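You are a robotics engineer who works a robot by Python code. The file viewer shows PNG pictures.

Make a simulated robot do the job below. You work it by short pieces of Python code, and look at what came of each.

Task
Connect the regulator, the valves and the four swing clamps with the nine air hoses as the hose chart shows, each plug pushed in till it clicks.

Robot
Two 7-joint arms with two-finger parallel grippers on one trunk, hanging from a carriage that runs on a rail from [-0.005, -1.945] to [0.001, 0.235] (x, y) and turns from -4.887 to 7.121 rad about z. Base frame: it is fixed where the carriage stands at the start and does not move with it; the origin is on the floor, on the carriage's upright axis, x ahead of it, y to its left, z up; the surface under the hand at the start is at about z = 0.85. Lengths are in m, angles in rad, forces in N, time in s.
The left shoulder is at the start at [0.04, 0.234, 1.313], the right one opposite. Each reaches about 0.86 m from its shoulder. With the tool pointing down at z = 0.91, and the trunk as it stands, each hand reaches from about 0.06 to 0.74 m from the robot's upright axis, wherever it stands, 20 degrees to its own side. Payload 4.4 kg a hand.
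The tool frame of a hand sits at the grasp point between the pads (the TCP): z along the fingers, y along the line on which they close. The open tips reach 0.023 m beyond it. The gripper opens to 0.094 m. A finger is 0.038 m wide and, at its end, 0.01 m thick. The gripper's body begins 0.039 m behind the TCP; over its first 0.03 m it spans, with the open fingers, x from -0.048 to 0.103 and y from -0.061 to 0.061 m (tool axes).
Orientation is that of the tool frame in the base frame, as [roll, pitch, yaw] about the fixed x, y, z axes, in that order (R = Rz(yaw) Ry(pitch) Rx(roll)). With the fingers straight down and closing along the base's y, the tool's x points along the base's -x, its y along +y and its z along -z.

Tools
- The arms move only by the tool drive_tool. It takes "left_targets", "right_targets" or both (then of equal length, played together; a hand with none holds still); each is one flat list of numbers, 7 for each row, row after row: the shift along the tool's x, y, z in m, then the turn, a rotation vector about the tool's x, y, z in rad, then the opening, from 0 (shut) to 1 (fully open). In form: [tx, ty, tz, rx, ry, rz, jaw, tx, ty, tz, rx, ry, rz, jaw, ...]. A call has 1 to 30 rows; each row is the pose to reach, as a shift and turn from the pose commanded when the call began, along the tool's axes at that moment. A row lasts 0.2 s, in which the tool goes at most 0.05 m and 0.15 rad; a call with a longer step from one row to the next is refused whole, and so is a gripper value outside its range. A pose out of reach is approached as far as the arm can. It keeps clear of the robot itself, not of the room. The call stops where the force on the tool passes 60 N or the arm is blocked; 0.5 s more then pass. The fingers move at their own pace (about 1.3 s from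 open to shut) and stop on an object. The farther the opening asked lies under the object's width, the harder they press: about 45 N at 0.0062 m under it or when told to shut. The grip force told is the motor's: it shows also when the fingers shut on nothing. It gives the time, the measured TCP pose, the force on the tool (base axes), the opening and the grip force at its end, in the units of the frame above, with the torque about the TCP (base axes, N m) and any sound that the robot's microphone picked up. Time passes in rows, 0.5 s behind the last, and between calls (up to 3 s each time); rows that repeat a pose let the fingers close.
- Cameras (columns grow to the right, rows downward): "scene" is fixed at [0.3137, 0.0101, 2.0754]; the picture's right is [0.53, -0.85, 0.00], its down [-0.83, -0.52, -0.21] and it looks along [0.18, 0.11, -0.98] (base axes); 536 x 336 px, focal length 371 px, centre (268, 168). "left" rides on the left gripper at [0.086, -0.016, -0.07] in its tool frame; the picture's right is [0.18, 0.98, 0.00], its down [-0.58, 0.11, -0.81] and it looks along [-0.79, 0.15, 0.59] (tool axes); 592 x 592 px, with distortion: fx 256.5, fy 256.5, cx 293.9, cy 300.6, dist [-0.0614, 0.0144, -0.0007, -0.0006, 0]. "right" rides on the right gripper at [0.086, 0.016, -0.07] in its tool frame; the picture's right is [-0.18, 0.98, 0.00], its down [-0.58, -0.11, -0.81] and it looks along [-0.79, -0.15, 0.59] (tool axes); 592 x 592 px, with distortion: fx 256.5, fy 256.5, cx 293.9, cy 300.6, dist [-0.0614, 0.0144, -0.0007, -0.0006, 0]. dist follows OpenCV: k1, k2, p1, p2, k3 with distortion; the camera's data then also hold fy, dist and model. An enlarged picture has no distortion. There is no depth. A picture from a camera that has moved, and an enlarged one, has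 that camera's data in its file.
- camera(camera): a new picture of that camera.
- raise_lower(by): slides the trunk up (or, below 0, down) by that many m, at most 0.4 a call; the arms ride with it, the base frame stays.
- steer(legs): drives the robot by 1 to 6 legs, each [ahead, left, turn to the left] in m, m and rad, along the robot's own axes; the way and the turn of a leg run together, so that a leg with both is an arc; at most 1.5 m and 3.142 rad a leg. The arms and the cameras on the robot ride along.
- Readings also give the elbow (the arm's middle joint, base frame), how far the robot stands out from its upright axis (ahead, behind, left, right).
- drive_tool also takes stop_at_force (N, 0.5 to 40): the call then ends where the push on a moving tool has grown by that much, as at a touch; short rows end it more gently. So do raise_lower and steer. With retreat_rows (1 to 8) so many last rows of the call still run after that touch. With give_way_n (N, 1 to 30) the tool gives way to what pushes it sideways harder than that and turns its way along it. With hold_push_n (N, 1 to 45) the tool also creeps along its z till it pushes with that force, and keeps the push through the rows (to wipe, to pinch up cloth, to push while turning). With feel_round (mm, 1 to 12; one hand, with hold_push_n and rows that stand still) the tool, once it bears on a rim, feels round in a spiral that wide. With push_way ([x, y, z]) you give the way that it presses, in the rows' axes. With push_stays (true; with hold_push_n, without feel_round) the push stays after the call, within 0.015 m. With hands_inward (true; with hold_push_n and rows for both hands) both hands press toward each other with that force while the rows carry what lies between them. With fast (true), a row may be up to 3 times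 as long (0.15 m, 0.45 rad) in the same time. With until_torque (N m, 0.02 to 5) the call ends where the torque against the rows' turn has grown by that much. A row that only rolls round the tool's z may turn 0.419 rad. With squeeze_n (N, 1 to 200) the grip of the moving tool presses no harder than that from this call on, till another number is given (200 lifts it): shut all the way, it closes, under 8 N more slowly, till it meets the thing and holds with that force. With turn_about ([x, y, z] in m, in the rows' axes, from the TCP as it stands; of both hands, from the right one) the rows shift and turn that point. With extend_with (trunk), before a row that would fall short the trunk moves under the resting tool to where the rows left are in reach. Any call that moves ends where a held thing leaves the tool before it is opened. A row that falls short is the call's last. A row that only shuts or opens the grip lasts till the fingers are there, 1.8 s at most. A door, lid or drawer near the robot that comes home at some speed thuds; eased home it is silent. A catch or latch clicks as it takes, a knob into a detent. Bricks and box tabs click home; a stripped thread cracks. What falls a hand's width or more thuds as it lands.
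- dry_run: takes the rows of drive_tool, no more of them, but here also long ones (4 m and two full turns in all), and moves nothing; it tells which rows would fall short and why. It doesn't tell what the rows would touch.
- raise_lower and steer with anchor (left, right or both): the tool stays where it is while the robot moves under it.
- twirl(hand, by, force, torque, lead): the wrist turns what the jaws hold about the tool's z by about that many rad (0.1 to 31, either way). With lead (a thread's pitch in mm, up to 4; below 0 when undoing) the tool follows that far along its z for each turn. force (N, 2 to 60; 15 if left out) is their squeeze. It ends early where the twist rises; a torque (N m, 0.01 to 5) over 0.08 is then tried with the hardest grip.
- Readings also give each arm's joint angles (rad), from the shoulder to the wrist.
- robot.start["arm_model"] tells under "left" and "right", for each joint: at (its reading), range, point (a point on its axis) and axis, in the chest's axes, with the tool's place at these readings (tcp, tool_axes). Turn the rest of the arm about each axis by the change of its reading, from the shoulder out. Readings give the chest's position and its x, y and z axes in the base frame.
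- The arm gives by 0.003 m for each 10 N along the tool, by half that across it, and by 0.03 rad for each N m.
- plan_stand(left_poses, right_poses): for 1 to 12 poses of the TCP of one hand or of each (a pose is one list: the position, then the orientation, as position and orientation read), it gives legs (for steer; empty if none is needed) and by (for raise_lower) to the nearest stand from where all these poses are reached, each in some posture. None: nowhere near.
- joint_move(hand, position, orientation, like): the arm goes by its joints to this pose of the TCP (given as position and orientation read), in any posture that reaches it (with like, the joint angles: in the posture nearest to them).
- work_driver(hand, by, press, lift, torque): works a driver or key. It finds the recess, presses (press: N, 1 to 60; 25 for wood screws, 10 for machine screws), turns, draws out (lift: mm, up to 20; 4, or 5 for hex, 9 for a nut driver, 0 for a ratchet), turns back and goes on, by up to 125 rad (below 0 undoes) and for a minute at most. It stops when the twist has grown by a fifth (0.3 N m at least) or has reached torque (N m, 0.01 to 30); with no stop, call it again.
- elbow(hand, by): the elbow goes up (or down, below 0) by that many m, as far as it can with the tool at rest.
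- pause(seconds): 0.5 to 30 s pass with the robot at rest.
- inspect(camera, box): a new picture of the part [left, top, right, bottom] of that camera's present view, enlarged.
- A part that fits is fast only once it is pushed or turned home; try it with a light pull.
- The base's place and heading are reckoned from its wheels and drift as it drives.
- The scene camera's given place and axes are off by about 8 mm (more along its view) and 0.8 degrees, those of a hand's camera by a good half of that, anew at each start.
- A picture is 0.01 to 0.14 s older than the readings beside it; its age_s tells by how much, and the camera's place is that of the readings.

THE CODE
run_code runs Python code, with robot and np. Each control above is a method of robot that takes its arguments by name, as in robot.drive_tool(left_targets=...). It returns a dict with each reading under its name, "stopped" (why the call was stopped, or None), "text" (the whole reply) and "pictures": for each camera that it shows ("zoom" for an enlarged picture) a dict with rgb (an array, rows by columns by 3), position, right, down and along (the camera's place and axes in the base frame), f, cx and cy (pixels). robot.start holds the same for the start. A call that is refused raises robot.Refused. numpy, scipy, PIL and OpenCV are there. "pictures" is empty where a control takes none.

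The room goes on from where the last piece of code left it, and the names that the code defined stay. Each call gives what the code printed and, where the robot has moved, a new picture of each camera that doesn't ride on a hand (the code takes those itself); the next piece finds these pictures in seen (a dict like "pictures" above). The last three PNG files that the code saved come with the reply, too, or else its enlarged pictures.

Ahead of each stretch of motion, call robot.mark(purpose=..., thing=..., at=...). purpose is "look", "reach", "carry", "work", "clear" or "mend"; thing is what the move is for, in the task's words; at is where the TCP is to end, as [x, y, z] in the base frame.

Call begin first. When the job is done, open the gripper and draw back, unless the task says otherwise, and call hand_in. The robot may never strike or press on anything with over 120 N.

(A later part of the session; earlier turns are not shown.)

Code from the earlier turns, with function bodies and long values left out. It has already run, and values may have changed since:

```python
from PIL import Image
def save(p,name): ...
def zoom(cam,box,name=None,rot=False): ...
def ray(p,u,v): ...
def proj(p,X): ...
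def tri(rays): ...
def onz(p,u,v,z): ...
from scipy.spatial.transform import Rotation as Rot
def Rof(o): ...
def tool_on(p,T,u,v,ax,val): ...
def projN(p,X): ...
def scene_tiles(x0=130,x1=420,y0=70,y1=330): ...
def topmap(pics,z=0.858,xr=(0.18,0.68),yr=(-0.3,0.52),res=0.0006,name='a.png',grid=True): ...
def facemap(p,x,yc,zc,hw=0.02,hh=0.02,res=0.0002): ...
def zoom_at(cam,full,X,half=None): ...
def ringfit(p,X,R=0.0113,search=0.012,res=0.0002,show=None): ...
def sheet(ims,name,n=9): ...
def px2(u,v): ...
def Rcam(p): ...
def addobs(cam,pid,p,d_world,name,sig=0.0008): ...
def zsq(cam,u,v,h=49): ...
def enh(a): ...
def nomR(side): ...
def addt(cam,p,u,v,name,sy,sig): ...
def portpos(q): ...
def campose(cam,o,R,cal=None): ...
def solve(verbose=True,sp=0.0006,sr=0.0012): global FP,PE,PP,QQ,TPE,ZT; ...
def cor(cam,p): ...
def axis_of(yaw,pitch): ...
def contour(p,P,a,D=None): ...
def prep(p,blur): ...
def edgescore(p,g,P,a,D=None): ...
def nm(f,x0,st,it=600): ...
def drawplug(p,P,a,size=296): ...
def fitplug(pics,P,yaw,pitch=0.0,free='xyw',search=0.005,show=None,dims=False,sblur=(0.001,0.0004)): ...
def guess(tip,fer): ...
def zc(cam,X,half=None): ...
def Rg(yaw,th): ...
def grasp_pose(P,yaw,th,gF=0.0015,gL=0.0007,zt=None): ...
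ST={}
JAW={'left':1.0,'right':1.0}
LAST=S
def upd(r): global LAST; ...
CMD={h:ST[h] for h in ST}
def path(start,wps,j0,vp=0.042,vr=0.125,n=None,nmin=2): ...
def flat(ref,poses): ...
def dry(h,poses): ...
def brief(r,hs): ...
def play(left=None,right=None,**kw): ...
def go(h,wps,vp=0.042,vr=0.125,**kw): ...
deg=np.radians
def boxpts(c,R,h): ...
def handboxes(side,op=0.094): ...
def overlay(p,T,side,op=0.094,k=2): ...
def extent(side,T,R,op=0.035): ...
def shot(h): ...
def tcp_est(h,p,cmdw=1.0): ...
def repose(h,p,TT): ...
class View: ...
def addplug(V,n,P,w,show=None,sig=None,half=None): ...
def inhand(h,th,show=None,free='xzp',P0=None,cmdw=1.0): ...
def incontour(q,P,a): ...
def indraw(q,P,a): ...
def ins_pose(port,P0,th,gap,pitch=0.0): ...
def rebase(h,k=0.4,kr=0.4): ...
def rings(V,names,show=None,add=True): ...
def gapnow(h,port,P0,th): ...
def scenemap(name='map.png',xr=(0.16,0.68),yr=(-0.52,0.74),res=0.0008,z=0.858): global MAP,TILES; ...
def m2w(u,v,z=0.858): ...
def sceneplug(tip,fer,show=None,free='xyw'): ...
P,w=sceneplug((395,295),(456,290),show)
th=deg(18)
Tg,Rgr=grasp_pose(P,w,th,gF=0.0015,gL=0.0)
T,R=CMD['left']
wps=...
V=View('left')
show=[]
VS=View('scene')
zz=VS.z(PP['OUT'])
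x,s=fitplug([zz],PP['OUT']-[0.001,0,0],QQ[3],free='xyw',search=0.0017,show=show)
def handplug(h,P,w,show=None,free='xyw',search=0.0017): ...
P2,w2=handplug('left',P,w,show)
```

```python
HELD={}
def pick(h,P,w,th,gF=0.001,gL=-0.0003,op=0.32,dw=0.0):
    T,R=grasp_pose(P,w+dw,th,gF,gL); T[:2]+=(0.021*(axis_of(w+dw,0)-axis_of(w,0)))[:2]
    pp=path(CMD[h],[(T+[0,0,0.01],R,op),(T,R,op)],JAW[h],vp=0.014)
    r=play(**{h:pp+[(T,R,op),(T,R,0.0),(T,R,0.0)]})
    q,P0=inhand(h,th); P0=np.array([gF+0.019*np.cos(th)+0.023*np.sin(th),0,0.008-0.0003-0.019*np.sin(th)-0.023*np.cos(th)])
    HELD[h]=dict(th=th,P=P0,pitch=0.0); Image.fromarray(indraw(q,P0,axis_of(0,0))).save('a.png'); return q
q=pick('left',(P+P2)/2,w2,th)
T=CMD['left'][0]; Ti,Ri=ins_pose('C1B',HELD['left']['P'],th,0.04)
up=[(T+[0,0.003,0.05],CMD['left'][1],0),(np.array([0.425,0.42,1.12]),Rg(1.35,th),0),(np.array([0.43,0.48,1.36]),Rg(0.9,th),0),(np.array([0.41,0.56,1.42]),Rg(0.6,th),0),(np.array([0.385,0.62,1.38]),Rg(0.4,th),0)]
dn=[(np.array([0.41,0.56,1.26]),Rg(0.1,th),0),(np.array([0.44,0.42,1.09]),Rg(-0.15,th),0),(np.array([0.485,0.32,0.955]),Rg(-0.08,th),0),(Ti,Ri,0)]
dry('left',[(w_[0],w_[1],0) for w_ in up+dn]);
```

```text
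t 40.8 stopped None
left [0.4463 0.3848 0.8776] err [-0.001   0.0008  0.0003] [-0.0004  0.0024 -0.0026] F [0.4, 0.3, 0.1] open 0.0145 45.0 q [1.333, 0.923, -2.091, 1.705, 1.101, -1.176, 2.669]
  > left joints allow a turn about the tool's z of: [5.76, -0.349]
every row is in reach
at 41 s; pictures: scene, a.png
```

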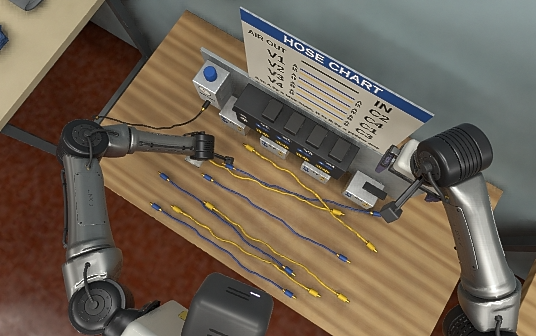

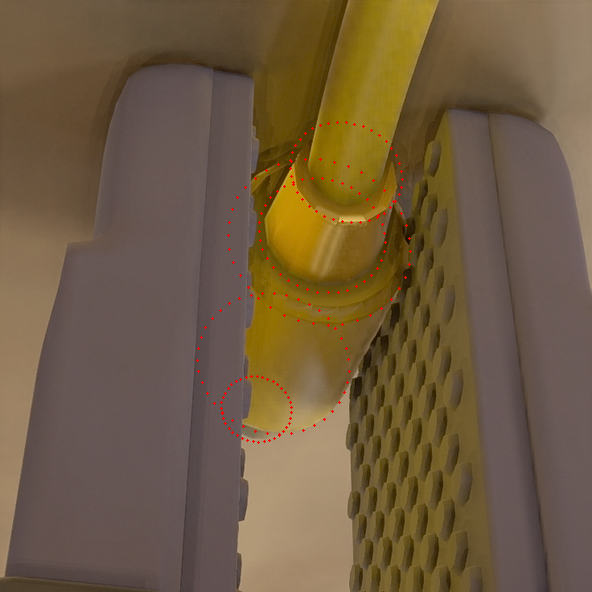

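```python
up=[(T+[0,0.003,0.05],CMD['left'][1],0),(np.array([0.425,0.42,1.12]),Rg(1.35,th),0),(np.array([0.435,0.48,1.345]),Rg(0.9,th),0),(np.array([0.42,0.56,1.395]),Rg(0.6,th),0),(np.array([0.385,0.63,1.37]),Rg(0.4,th),0)]
robot.mark(purpose='carry',thing='yellow hose to C1 B, its far end laid clear of the other hoses',at=ins_pose('C1B',HELD['left']['P'],th,0.0)[0].tolist())
r=go('left',up,vp=0.031)
r=go('left',dn,vp=0.033); rebase('left',0.25,0.25)
def check(h,names,add=True):
    H=HELD[h]; q,_=inhand(h,H['th']); Image.fromarray(indraw(q,H['P'],axis_of(0,H['pitch']))).save('a.png')
    V=View(h); show=[]; print('pose-cmd',(V.T[0]-CMD[h][0])*1000,Rot.from_matrix(V.T[1]@CMD[h][1].T).as_rotvec()); d=rings(V,names,show,add)
    im=V.full['rgb']
    if show: 
        s=np.hstack(show)[:,:592]; im=np.vstack([im,np.pad(s,((0,0),(0,592-s.shape[1]),(0,0)))])
    Image.fromarray(im).save('b.png'); return V,d
V,d=check('left',['C1A','C2A','C2B'])
```

```text
t 46.0 stopped None
left [0.3859 0.6303 1.3691] err [ 0.0009  0.0003 -0.0009] [-0.0029 -0.0043  0.0032] F [0.2, 0.5, -1.1] open 0.0145 45.3 q [2.217, 1.548, -1.606, 1.632, 1.473, -1.897, 0.435]
  > left joints allow a turn about the tool's z of: [3.316, -2.443]
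t 50.6 stopped None
left [0.5211 0.3045 0.9088] err [ 0.0002  0.0003 -0.0011] [ 0.0015  0.0011 -0.0062] F [-0.6, -0.3, -0.1] open 0.0145 44.7 q [1.436, 0.86, -2.129, 1.73, 0.977, -0.791, 1.199]
  > left joints allow a turn about the tool's z of: [4.363, -2.094]
pose-cmd [ 0.0665  0.3164 -0.459 ] [ 0.0004  0.0002 -0.0034]
C1A [ 0.      0.0806 -0.2821] [0.011  0.011  2.1013]
C2A [ 0.      0.0201 -0.2537] [0.0111 0.011  5.1698]
C2B [ 0.      0.0391 -0.2547] [0.0111 0.011  4.775 ]
at 51 s; pictures: scene, a.png, b.png
```

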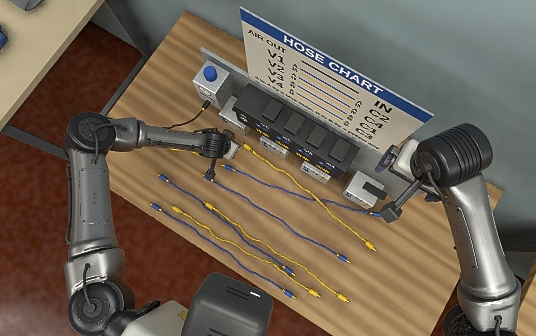

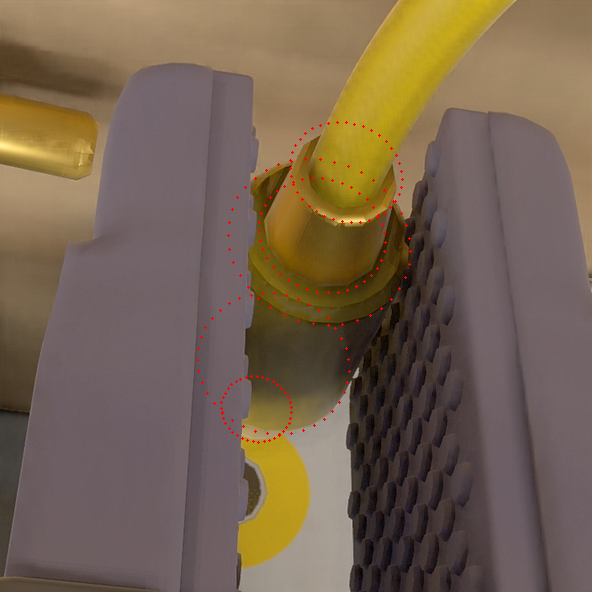

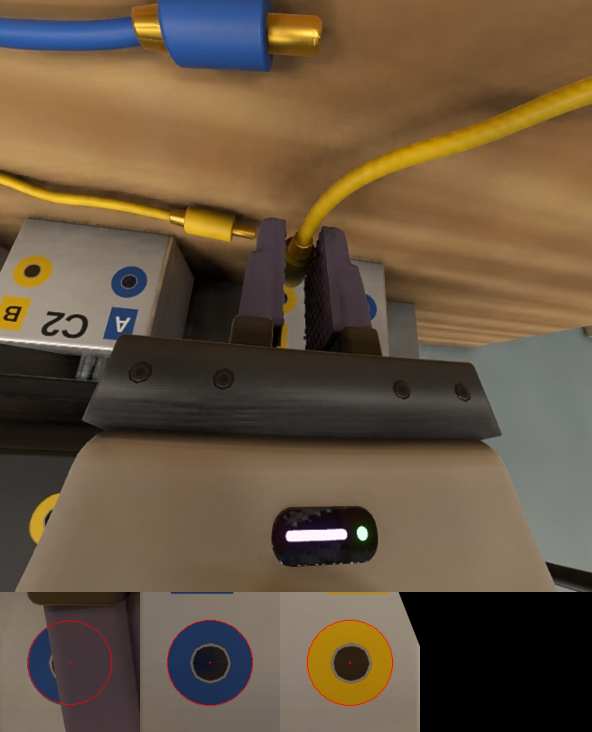

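```python
def aim(h,V,d):
    return np.mean(list(d.values()),0)-(V.T[0]-CMD[h][0])*[0,1,1] if d else np.zeros(3)
def insert(h,port,off,thing,F=14,roll=0.0,g0=0.04):
    H=HELD[h]; a=axis_of(QQ[3],0); Rr=Rot.from_rotvec(roll*a).as_matrix()
    def pose(g):
        T,R=ins_pose(port,H['P'],H['th'],g,H['pitch']); return PP[port]+Rr@(T-PP[port])+off,Rr@R
    robot.mark(purpose='work',thing=thing,at=pose(0.0015)[0].tolist())
    gs=[g for g in(0.035,0.03,0.025,0.02,0.016,0.012,0.008,0.005,0.002,-0.001,-0.003) if g<g0]
    r=play(**{h:[(*pose(g),0) for g in gs]},stop_at_force=F)
    T0=pose(0)[0]; gap=(T0-ST[h][0])@a; f=r[h+'_wrist_force']
    print('gap mm',round(gap*1000,1),'torque',r[h+'_ft_torque'])
    if r['stopped']: CMD[h]=(T0-a*(gap+0.0003*f[0]),CMD[h][1])
    if 'snap' not in r['text'] and 'click' not in r['text']: print('NO SNAP'); return False
    robot.mark(purpose='work',thing='light pull to check: '+thing,at=(T0-a*(gap+0.002)).tolist())
    T=T0-a*(gap+0.0022); R=CMD[h][1]; x0=ST[h][0]@a
    r=play(**{h:[((T+CMD[h][0])/2,R,0),(T,R,0)]}); print('pull',r[h+'_wrist_force'],'moved mm',round((ST[h][0]@a-x0)*1000,1))
    return r[h+'_wrist_force'][0]>1.5
ok=insert('left','C1B',aim('left',V,d),'yellow hose plug into C1 B'); print(ok)
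_=scenemap()
```

```text
t 53.5 stopped None
left [0.5607 0.3041 0.9092] err [-0.0032  0.0003 -0.0009] [ 0.0006  0.0092 -0.0025] F [-9.3, 0.4, 4.1] open 0.0145 44.8 q [1.431, 0.791, -2.101, 1.583, 1.107, -0.771, 1.079]
  > left joints allow a turn about the tool's z of: [4.189, -2.094]
gap mm 0.2 torque [0.03, 0.09, -0.11]
NO SNAP
False
at 54 s; pictures: scene, map.png
```

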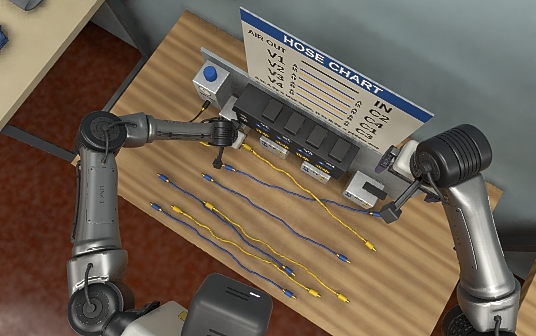

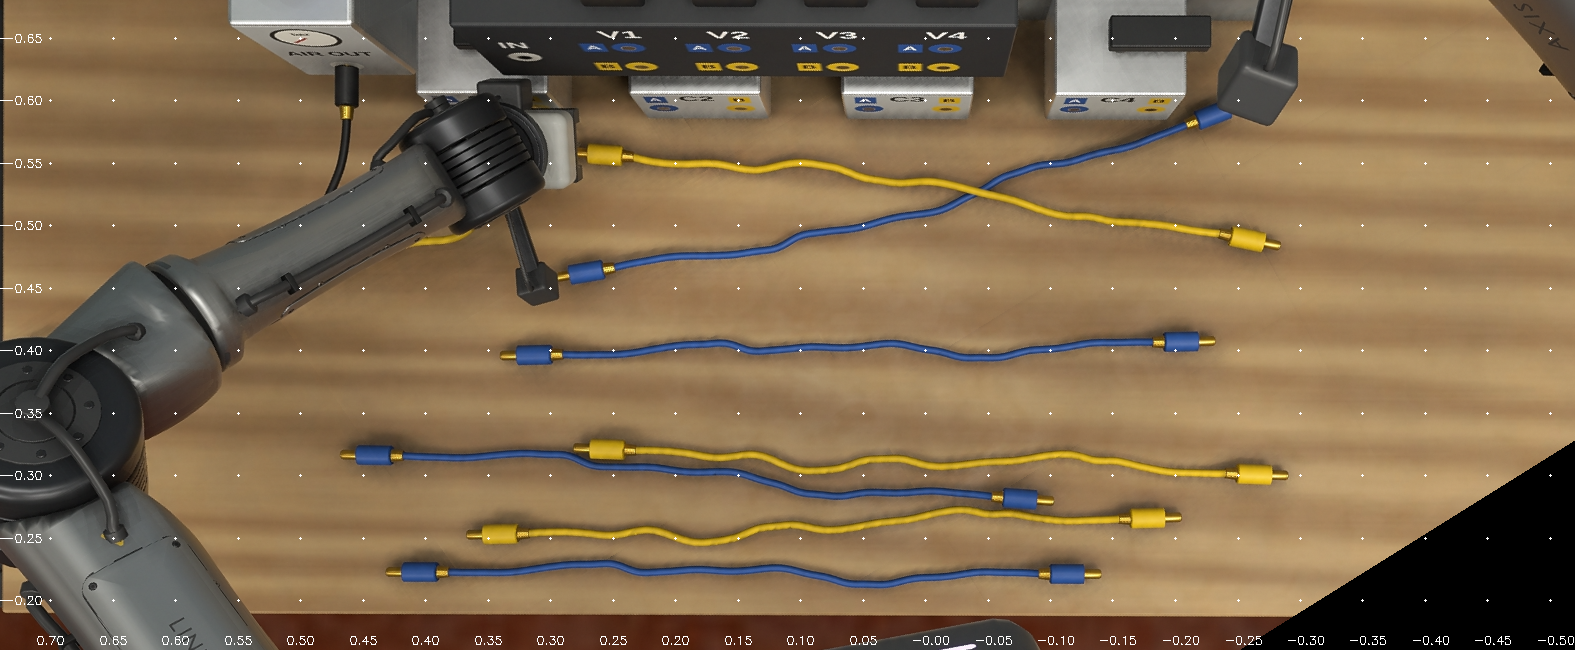

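```python
H=HELD['left']; q2,_=inhand('left',H['th'],cmdw=0); Image.fromarray(np.hstack([indraw(q,H['P'],axis_of(0,0)),indraw(q2,H['P'],axis_of(0,0))])).save('a.png')
V=View('left',0); show=[]; d=rings(V,['C2A','C2B'],show,False); print(V.T[0],CMD['left'][0]); save(V.full,'b.png')
```

```text
C2A [ 0.      0.4416 -0.6255] [0.011  0.011  5.3801]
C2B not seen
[0.5604 0.3042 0.9089] [0.5639 0.3038 0.9101]
at 54 s; pictures: a.png, b.png
```

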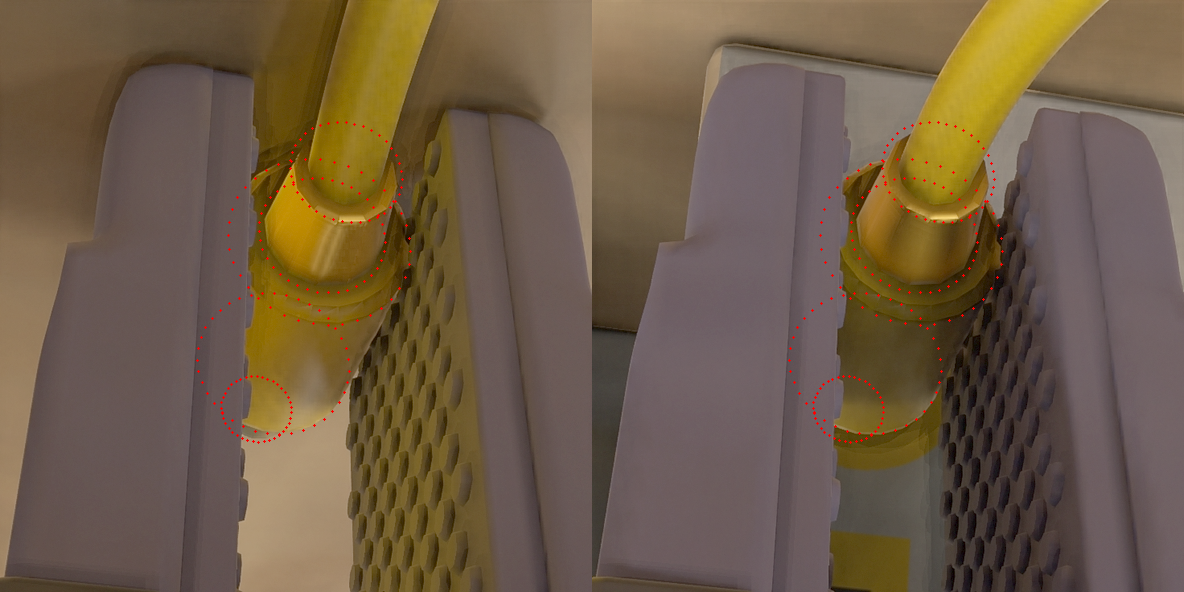

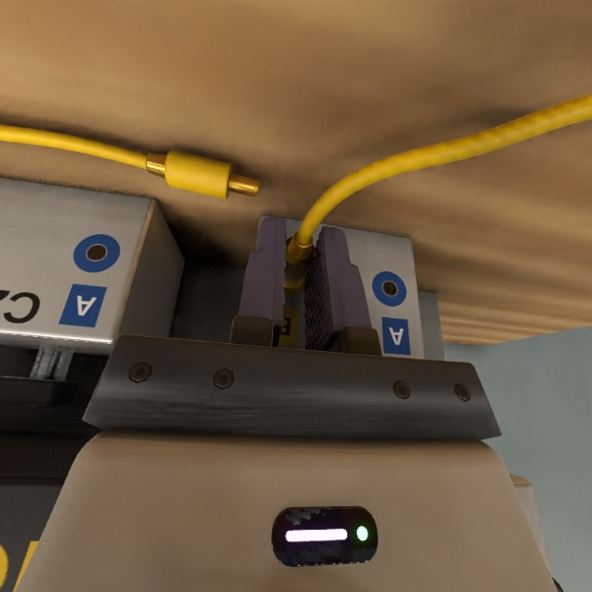

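```python
T,R=CMD['left']
robot.mark(purpose='work',thing='yellow hose plug into C1 B',at=ST['left'][0].tolist())
r=play(left=[(T+[0.0013,0,0],R,0),(T+[0.0026,0,0],R,0)]); print(r['left_ft_torque'])
q2,_=inhand('left',H['th'],cmdw=0); Image.fromarray(indraw(q2,H['P'],axis_of(0,0))).save('a.png')
```

```text
t 54.3 stopped None
left [0.5626 0.3034 0.9099] err [-0.0039 -0.0004 -0.0002] [ 0.0006  0.0112 -0.0035] F [-8.1, 0.5, 2.7] open 0.0145 45.5 q [1.445, 0.78, -2.122, 1.571, 1.124, -0.757, 1.073]
  > left joints allow a turn about the tool's z of: [4.189, -2.094]
  > heard: snap
[-0.04, 0.14, -0.11]
at 54 s; pictures: scene, a.png
```

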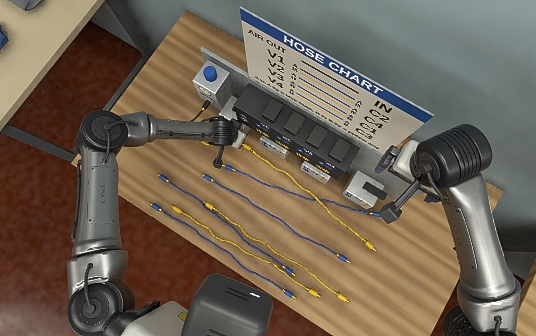

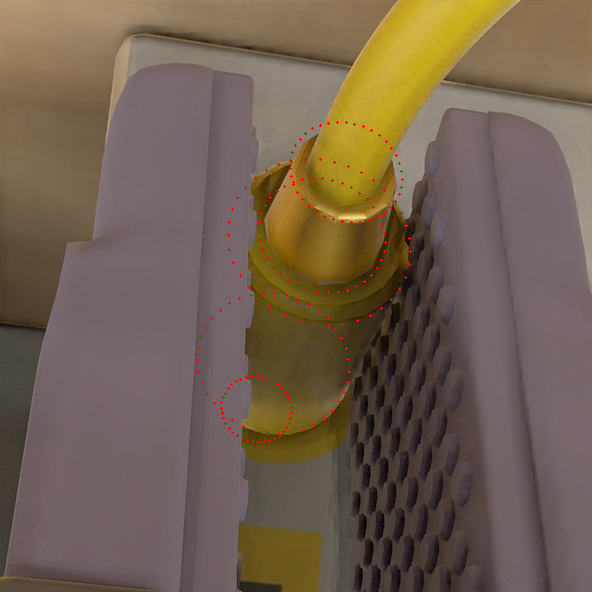

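```python
def pullcheck(h,thing):
    a=axis_of(QQ[3],0); f=LAST[h+'_wrist_force'][0]; T,R=CMD[h]; T2=T+a*(0.0004*f-0.002); x0=ST[h][0]@a
    robot.mark(purpose='work',thing='light pull to check: '+thing,at=T2.tolist())
    r=play(**{h:[((T+T2)/2,R,0),(T2,R,0)]}); print('pull',r[h+'_wrist_force'],'moved mm',round((ST[h][0]@a-x0)*1000,1)); return r[h+'_wrist_force'][0]>1.5
print(pullcheck('left','yellow hose plug in C1 B'))
```

```text
t 54.9 stopped None
left [0.5625 0.3033 0.9097] err [ 0.0013 -0.0005 -0.0004] [0.0025 0.0042 0.0001] F [0.5, -0.1, -4.5] open 0.0145 44.9 q [1.442, 0.785, -2.121, 1.58, 1.108, -0.759, 1.086]
  > left joints allow a turn about the tool's z of: [4.189, -2.094]
pull [0.5, -0.1, -4.5] moved mm -0.1
False
at 55 s; pictures: scene
```

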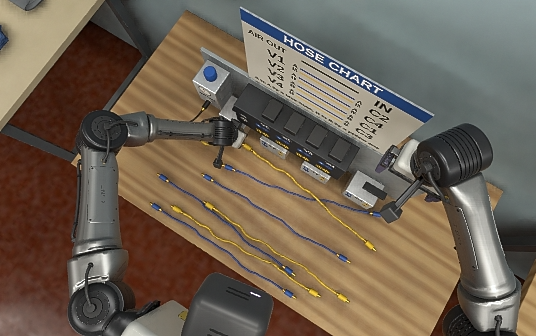

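```python
T,R=CMD['left']; x0=ST['left'][0][0]
r=play(left=[(T+[-0.0022,0,-0.0008],R,0)]); print(ST['left'][0][0]-x0, r['left_ft_torque'])
```

```text
t 55.3 stopped None
left [0.5624 0.3033 0.9096] err [ 0.0034 -0.0005  0.0003] [ 0.0025 -0.0008  0.0001] F [4.1, 1.4, -2.8] open 0.0145 46.2 q [1.438, 0.787, -2.121, 1.585, 1.096, -0.757, 1.096]
  > left joints allow a turn about the tool's z of: [4.189, -2.094]
-9.999999999998899e-05 [0.06, 0.05, -0.06]
at 55 s; pictures: scene
```

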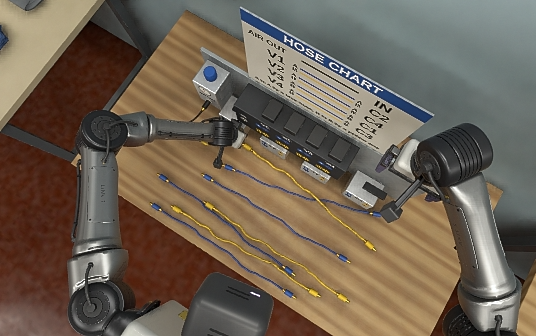

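```python
show=[]; Pr,wr=sceneplug((1280,245),(1220,234),show); Pl,wl=sceneplug((556,278),(613,268),show); sheet(show,'a.png',2)
th=deg(18); Tr,Rr=grasp_pose(Pr,wr,th); Tl,Rl=grasp_pose(Pl,wl,th)
print(extent('right',Tr,Rr),extent('left',Tl,Rl))
CMD['right']=(np.array([0.5598,-0.1377,1.4215]),Rg(0,0))
T,R=CMD['left']
robot.mark(purpose='clear',thing='yellow hose plug in C1 B',at=(T+[-0.02,0,0.04]).tolist())
r=play(left=[(T+[0.001,0,0],R,0.33)])
lp=path(CMD['left'],[(T+[-0.02,-0.002,0.035],R,0.36),(np.array([0.495,0.28,0.955]),Rg(0.7,th),0.36),(Tl+[0,-0.004,0.04],Rl,0.36)],JAW['left'],vp=0.03)
rp=path(CMD['right'],[(np.array([0.475,-0.215,1.15]),Rg(-1.05,deg(11)),0.6),(Tr+[-0.003,0.003,0.03],Rr,0.36)],1.0)
print(len(lp),len(rp)); d_=robot.dry_run(left_targets=flat(CMD['left'],lp+[lp[-1]]*(len(rp)-len(lp))),right_targets=flat(CMD['right'],rp)); print(d_['text'])
robot.mark(purpose='reach',thing='yellow hose for C4 B (right hand) and blue hose for C1 A (left hand)',at=Tr.tolist())
r=play(left=lp,right=rp); rebase('left',0.25,0.25); rebase('right',0.5,0.5)
V=View('right'); save(V.full,'b.png'); _=scenemap()
```

```text
plug [ 0.4863 -0.27    0.8579 -1.7848  0.    ] 3.43
plug [0.4606 0.2831 0.8579 1.7294 0.    ] 3.18
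{'cam': (0.5524, 0.9056), 'body': (0.5515, 0.9074), 'block': (0.5149, 0.9428), 'f-1': (0.4809, 0.8506), 'f1': (0.5268, 0.8506)} {'cam': (0.5186, 0.9056), 'body': (0.5218, 0.9074), 'block': (0.4876, 0.9428), 'f-1': (0.4984, 0.8506), 'f1': (0.452, 0.8506)}
t 55.9 stopped None
left [0.5597 0.3044 0.9102] err [-0.0003  0.0006  0.0009] [ 0.0025 -0.0008  0.0001] F [0.3, -0.3, -1.6] open 0.0312 0.1 q [1.44, 0.789, -2.121, 1.588, 1.093, -0.757, 1.098]
  > left joints allow a turn about the tool's z of: [4.189, -2.094]
18 17
Traceback (most recent call last):
  File "code42", line 11, in <module>
    print(len(lp),len(rp)); d_=robot.dry_run(left_targets=flat(CMD['left'],lp+[lp[-1]]*(len(rp)-len(lp))),right_targets=flat(CMD['right'],rp)); print(d_['text'])
                               ~~~~~~~~~~~~~^^^^^^^^^^^^^^^^^^^^^^^^^^^^^^^^^^^^^^^^^^^^^^^^^^^^^^^^^^^^^^^^^^^^^^^^^^^^^^^^^^^^^^^^^^^^^^^^^^
Refused: give rows for one hand, or as many for the one as for the other
at 56 s; pictures: scene, a.png
```

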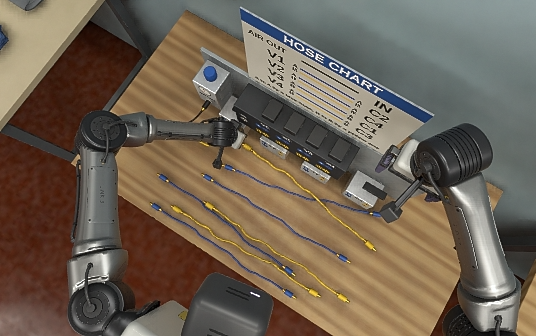

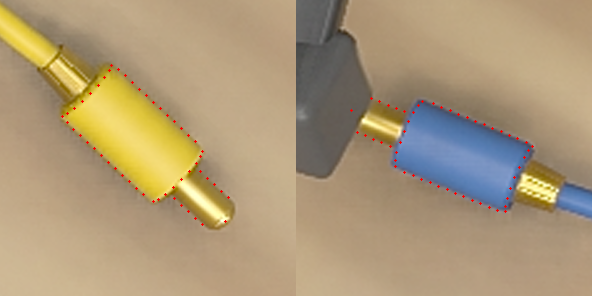

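```python
def dry2(**kw):
    N=max(map(len,kw.values())); st=int(np.ceil(N/30))
    r=robot.dry_run(**{h+'_targets':flat(CMD[h],(p+[p[-1]]*(N-len(p)))[::-1][::st][::-1]) for h,p in kw.items()}); print(r['text']); return 'every row is in reach' in r['text']
rp=path(CMD['right'],[(np.array([0.475,-0.215,1.15]),Rg(-1.05,deg(11)),0.6),(Tr+[-0.003,0.003,0.03],Rr,0.36)],1.0,n=18)
if dry2(left=lp,right=rp):
    robot.mark(purpose='reach',thing='yellow hose for C4 B (right hand) and blue hose for C1 A (left hand)',at=Tr.tolist())
    r=play(left=lp,right=rp); rebase('left',0.25,0.25); rebase('right',0.5,0.5)
    V=View('right'); save(V.full,'b.png'); _=scenemap()
    show=[]; P2,w2=handplug('right',Pr,wr,show,search=0.0034); VS=View('scene'); zz=VS.z(PP['C1B']); x,s=fitplug([zz],PP['C1B']-[0.001,0,0],QQ[3],free='xyw',search=0.0017,show=show); print('seat',(x[:3]-PP['C1B'])*1000,x[3],s); sheet(show,'a.png',2)
```

```text
every row is in reach
t 60.0 stopped None
left [0.4651 0.2522 0.9196] err [ 0.0003 -0.0006  0.0013] [-0.0008  0.0043 -0.0004] F [0.0, 0.1, 0.2] open 0.0342 0.0 q [1.279, 0.712, -1.876, 1.756, 1.155, -1.443, 2.902]
right [ 0.4883 -0.239   0.9075] err [-0.0007  0.0019 -0.0008] [-0.0003  0.0026 -0.0036] F [-0.4, -0.6, 0.0] open 0.0338 0.0 q [1.353, 0.618, -1.995, 1.632, -1.885, 1.349, -0.209]
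  > left joints allow a turn about the tool's z of: [5.934, -0.175]
  > right joints allow a turn about the tool's z of: [3.316, -2.793]
hand fit [ 0.4857 -0.2692  0.8579 -1.7792  0.    ] [-0.6345  0.8192  0.    ] 0.006 2.28 pose-cmd [-0.0695  0.4796 -0.4156]
seat [-1.2541  0.3846  0.    ] -0.035915489666877555 2.719365349706344
at 60 s; pictures: scene, b.png, map.png, a.png
```

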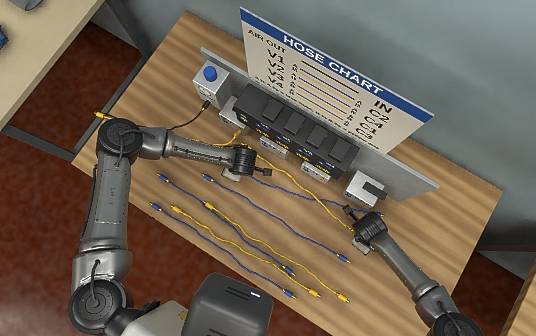

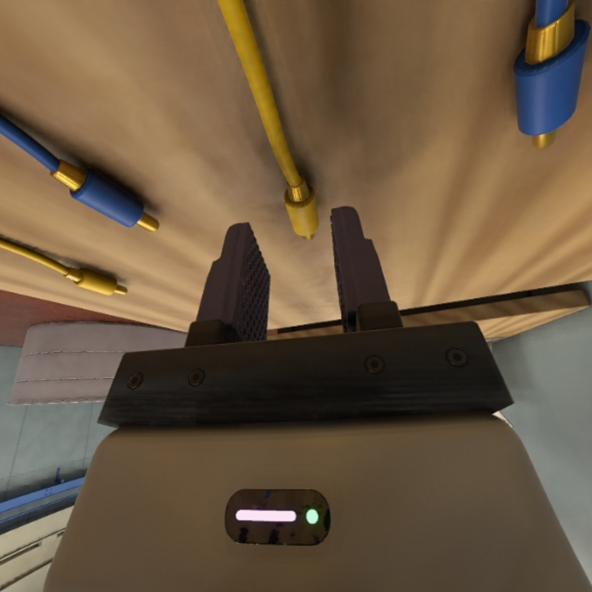

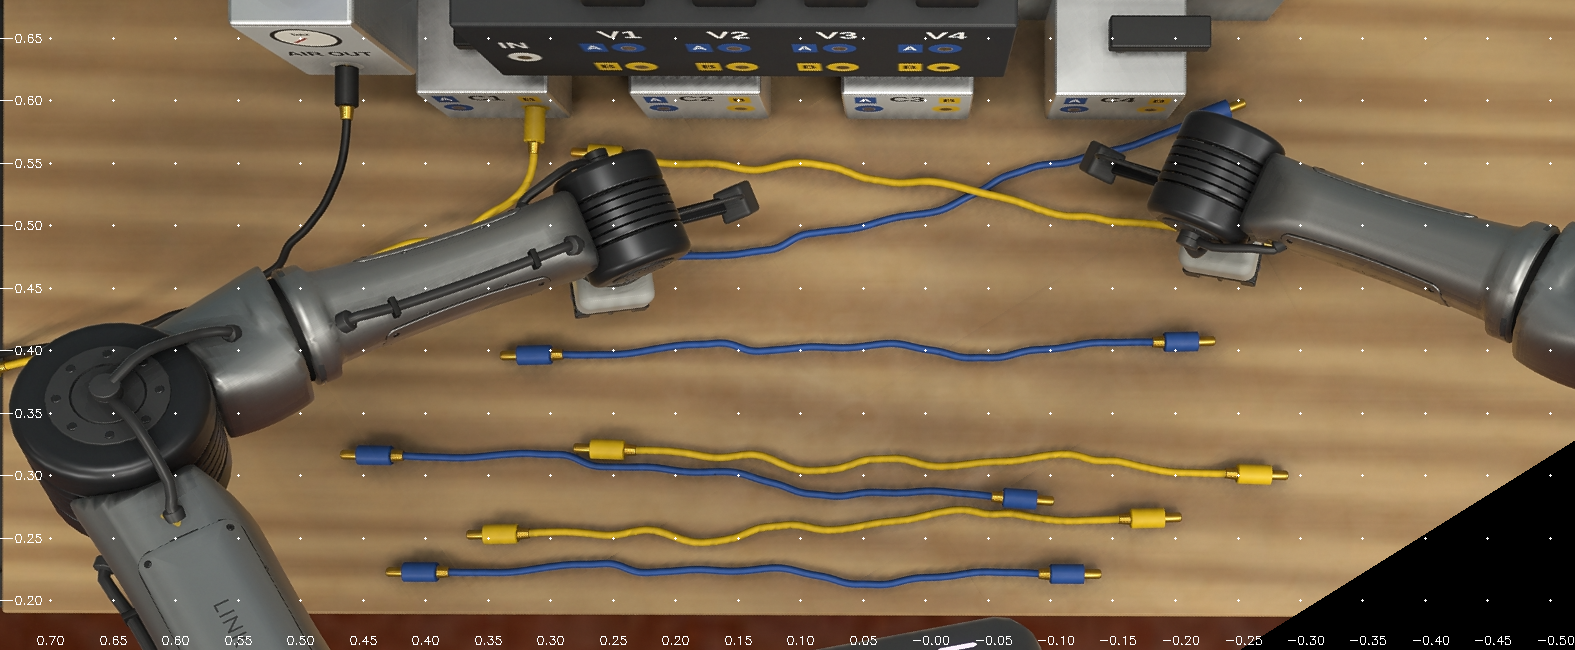

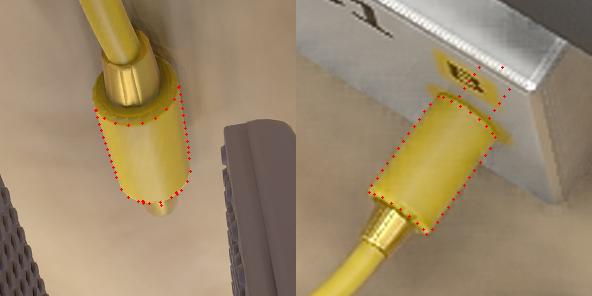

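```python
q=pick('right',P2-(V.T[0]-CMD['right'][0])*[1,1,0],w2,th,gF=0.002)
T=CMD['right'][0]; Ti,Ri=ins_pose('C3B',HELD['right']['P'],th,0.04)
up=[(T+[0,0,0.05],CMD['right'][1],0),(np.array([0.495,-0.255,1.12]),Rg(-1.35,th),0),(np.array([0.51,-0.28,1.35]),Rg(-0.85,th),0),(np.array([0.52,-0.32,1.40]),Rg(-0.5,th),0),(np.array([0.52,-0.34,1.385]),Rg(-0.3,th),0)]
dn=[(np.array([0.52,-0.26,1.27]),Rg(-0.1,th),0),(np.array([0.515,-0.11,1.09]),Rg(0.1,th),0),(np.array([0.51,-0.03,0.955]),Rg(0.05,th),0),(Ti,Ri,0)]
dry('right',[(w_[0],w_[1],0) for w_ in up+dn]);
```

```text
t 62.3 stopped None
right [ 0.4909 -0.2439  0.8783] err [-0.0005 -0.0008  0.001 ] [-0.0005  0.0017 -0.0019] F [-0.6, 0.6, -0.3] open 0.0143 45.3 q [1.302, 0.593, -2.004, 1.559, -1.913, 1.302, -0.236]
  > right joints allow a turn about the tool's z of: [3.316, -2.793]
every row is in reach
at 62 s; pictures: scene, a.png
```

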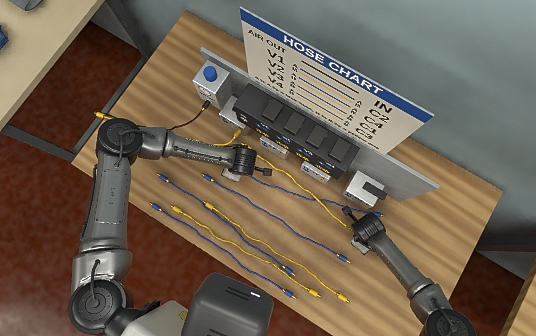

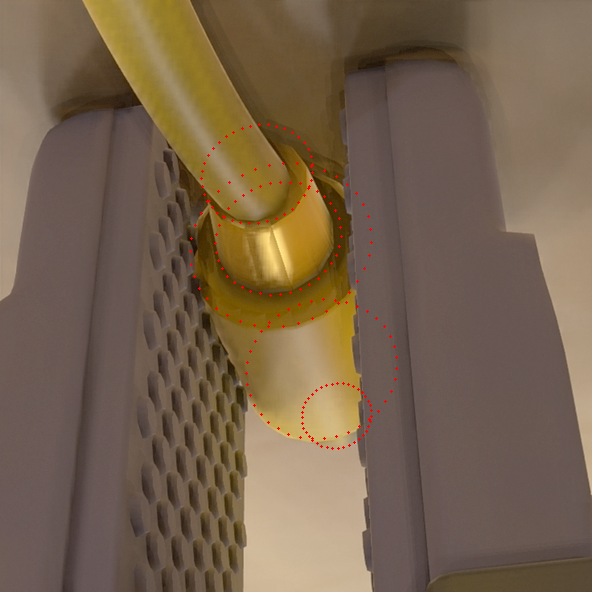

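```python
robot.mark(purpose='carry',thing='yellow hose to C3 B, drawing its far end clear of the clamps',at=ins_pose('C3B',HELD['right']['P'],th,0.0)[0].tolist())
r=go('right',up,vp=0.03)
zoom('scene',[280,150,480,300],'a.png');
```

```text
t 67.2 stopped None
right [ 0.5206 -0.3417  1.3855] err [ 0.0006 -0.0017  0.0005] [-0.0047 -0.0036 -0.0027] F [0.1, -0.6, -0.9] open 0.0143 44.5 q [2.108, 0.988, -1.648, 1.759, -1.491, 1.73, -2.091]
  > right joints allow a turn about the tool's z of: [5.061, -0.873]
at 67 s; pictures: scene, a.png
```

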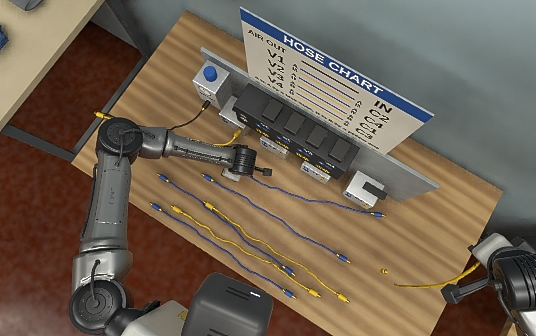

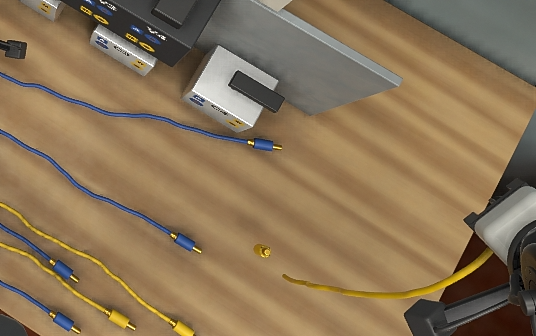

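```python
r=go('right',dn,vp=0.03); rebase('right',0.3,0.3)
V,d=check('right',['C4A','C2B','C3A'])
```

```text
t 75.3 stopped None
right [ 0.5182 -0.0163  0.9107] err [-0.0008 -0.0008  0.0008] [ 0.0015 -0.0008  0.006 ] F [0.6, -0.5, -0.8] open 0.0143 44.8 q [1.293, 0.262, -1.922, 1.566, -2.204, 1.133, -1.588]
  > right joints allow a turn about the tool's z of: [5.236, -1.745]
pose-cmd [-0.154  -0.0329  0.045 ] [0.001  0.0002 0.0032]
C4A [ 0.     -0.4216 -0.5525] [0.0111 0.011  4.7543]
C2B [ 0.     -0.3975 -0.4393] [0.0111 0.011  4.3606]
C3A [ 0.     -0.4598 -0.4847] [0.011  0.011  5.0327]
at 75 s; pictures: scene, a.png, b.png
```

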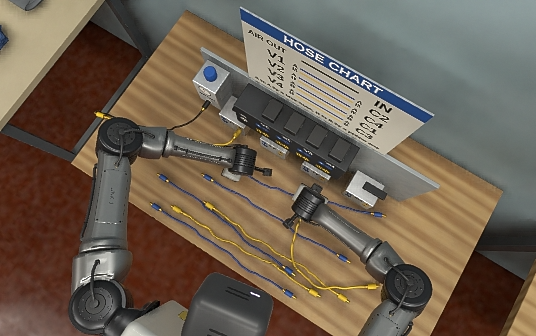

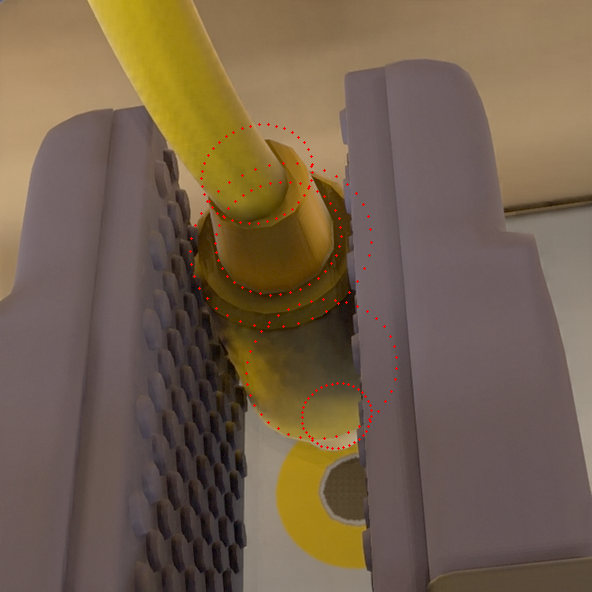

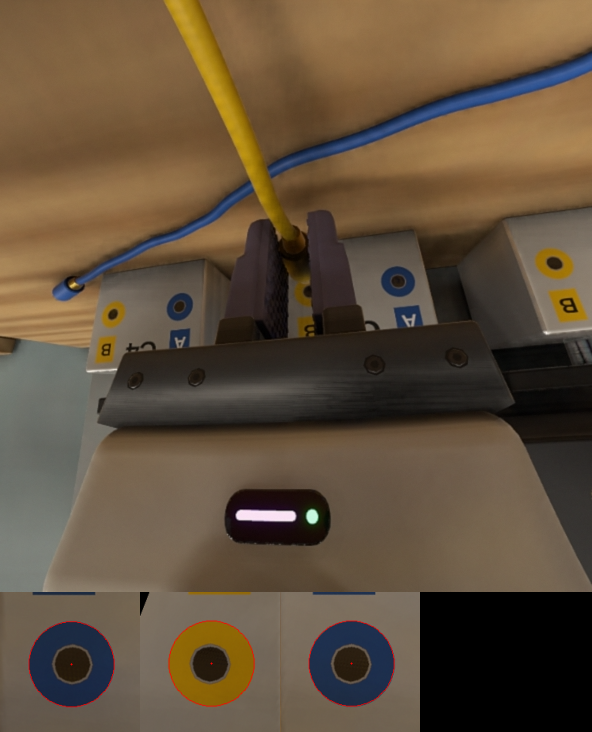

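```python
def insert(h,port,off,thing,F=17,roll=0.0,g0=0.04):
    H=HELD[h]; a=axis_of(QQ[3],0); Rr=Rot.from_rotvec(roll*a).as_matrix()
    def pose(g):
        T,R=ins_pose(port,H['P'],H['th'],g,H['pitch']); return PP[port]+Rr@(T-PP[port])+off,Rr@R
    robot.mark(purpose='work',thing=thing,at=pose(0.0015)[0].tolist())
    gs=[g for g in(0.035,0.03,0.025,0.02,0.016,0.012,0.008,0.004,0.001,-0.002,-0.004,-0.0062) if g<g0]
    r=play(**{h:[(*pose(g),0) for g in gs]},stop_at_force=F)
    T0=pose(0)[0]; gap=(T0-ST[h][0])@a; f=r[h+'_wrist_force']
    print('gap mm',round(gap*1000,1),'torque',r[h+'_ft_torque'])
    if r['stopped']: CMD[h]=(T0-a*(gap+0.0005*f[0]),CMD[h][1])
    if 'snap' not in r['text'] and 'click' not in r['text']: print('NO SNAP'); return False
    T,R=CMD[h]; T2=T+a*(0.00055*f[0]-0.0026)+[0,0,-0.0004]; x0=ST[h][0]@a
    robot.mark(purpose='work',thing='light pull to check: '+thing,at=T2.tolist())
    r=play(**{h:[((T+T2)/2,R,0),(T2,R,0)]}); print('pull',r[h+'_wrist_force'],'moved mm',round((ST[h][0]@a-x0)*1000,1))
    return r[h+'_wrist_force'][0]>1.5
ok=insert('right','C3B',aim('right',V,d),'yellow hose plug into C3 B'); print(ok)
_=scenemap()
```

```text
t 78.0 stopped None
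right [ 0.5603 -0.0157  0.9095] err [-0.0049  0.0003  0.0001] [-0.0005  0.0072 -0.0008] F [-12.0, -0.4, 4.1] open 0.0142 44.6 q [1.295, 0.222, -1.901, 1.398, -2.126, 1.082, -1.721]
  > right joints allow a turn about the tool's z of: [5.236, -1.396]
  > heard: snap
gap mm -1.3 torque [0.02, 0.15, 0.01]
t 78.7 stopped None
right [ 0.5601 -0.0158  0.9093] err [0.0041 0.0002 0.0003] [ 0.0015 -0.0038 -0.0002] F [6.8, 2.1, -2.7] open 0.0139 45.3 q [1.293, 0.227, -1.906, 1.415, -2.147, 1.082, -1.698]
  > right joints allow a turn about the tool's z of: [5.236, -1.571]
pull [6.8, 2.1, -2.7] moved mm -0.2
True
at 79 s; pictures: scene, map.png
```

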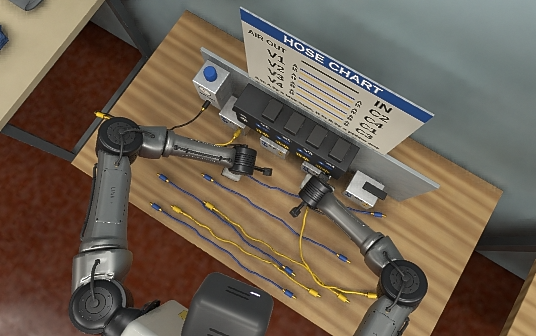

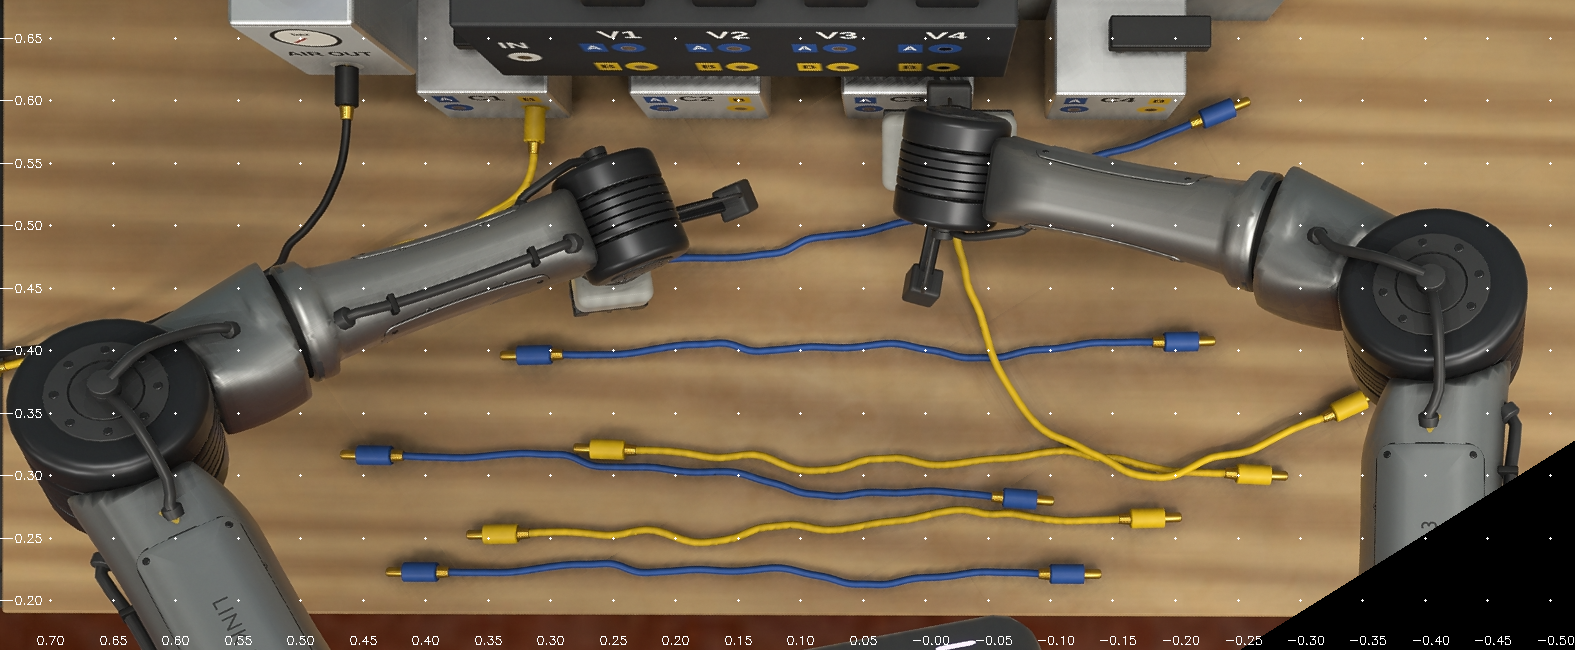

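```python
show=[]; Pl2,wl2=handplug('left',Pl,wl,show,search=0.005); VL=View('left'); save(VL.full,'b.png')
Py,wy=sceneplug((1380,397),(1325,415),show); sheet(show,'a.png',2)
```

```text
hand fit [0.4603 0.28   0.8579 1.7321 0.    ] [-0.3011 -3.1068  0.    ] 0.003 2.04 pose-cmd [0.7238 0.0937 0.1954]
plug [ 0.3608 -0.3502  0.8579 -1.1385  0.    ] 3.17
at 79 s; pictures: b.png, a.png
```

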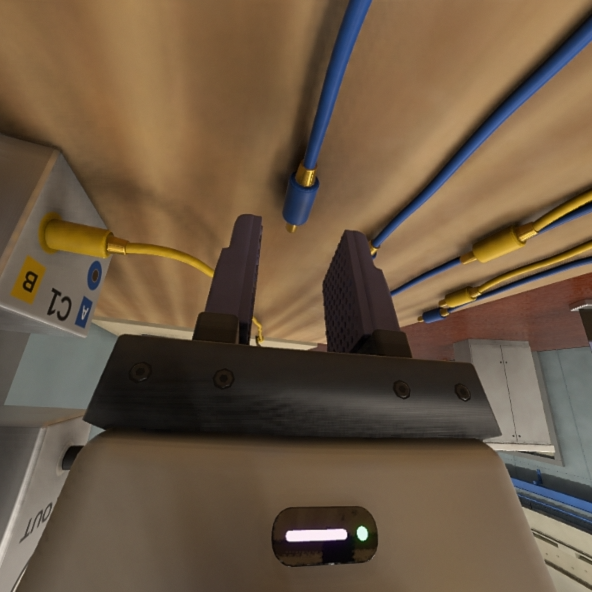

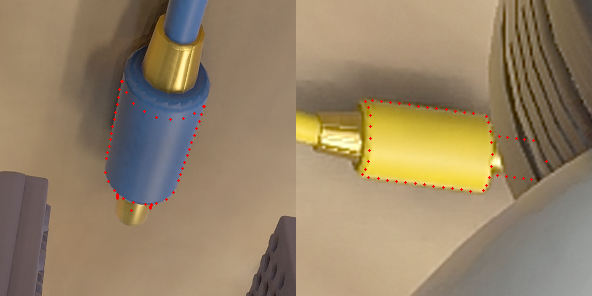

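```python
show=[]
for fr in('xyw','xyzw','xyzwp'):
    pc=VL.z(Pl2-0.01*axis_of(wl2,0),50); x,s=fitplug([pc],Pl2,wl2,free=fr,search=0,sblur=(0.0003,0.00012)); print(fr,x[:5],s); show.append(drawplug(pc,x[:3],axis_of(x[3],x[4]),500))
sheet(show,'a.png',3)
```

```text
xyw [0.4603 0.2799 0.8579 1.7313 0.    ] 2.067158533375806
xyzw [0.4604 0.2797 0.858  1.7313 0.    ] 2.0664822285392304
xyzwp [0.4605 0.2795 0.8584 1.7221 0.0549] 2.1803431912369287
at 79 s; pictures: a.png
```

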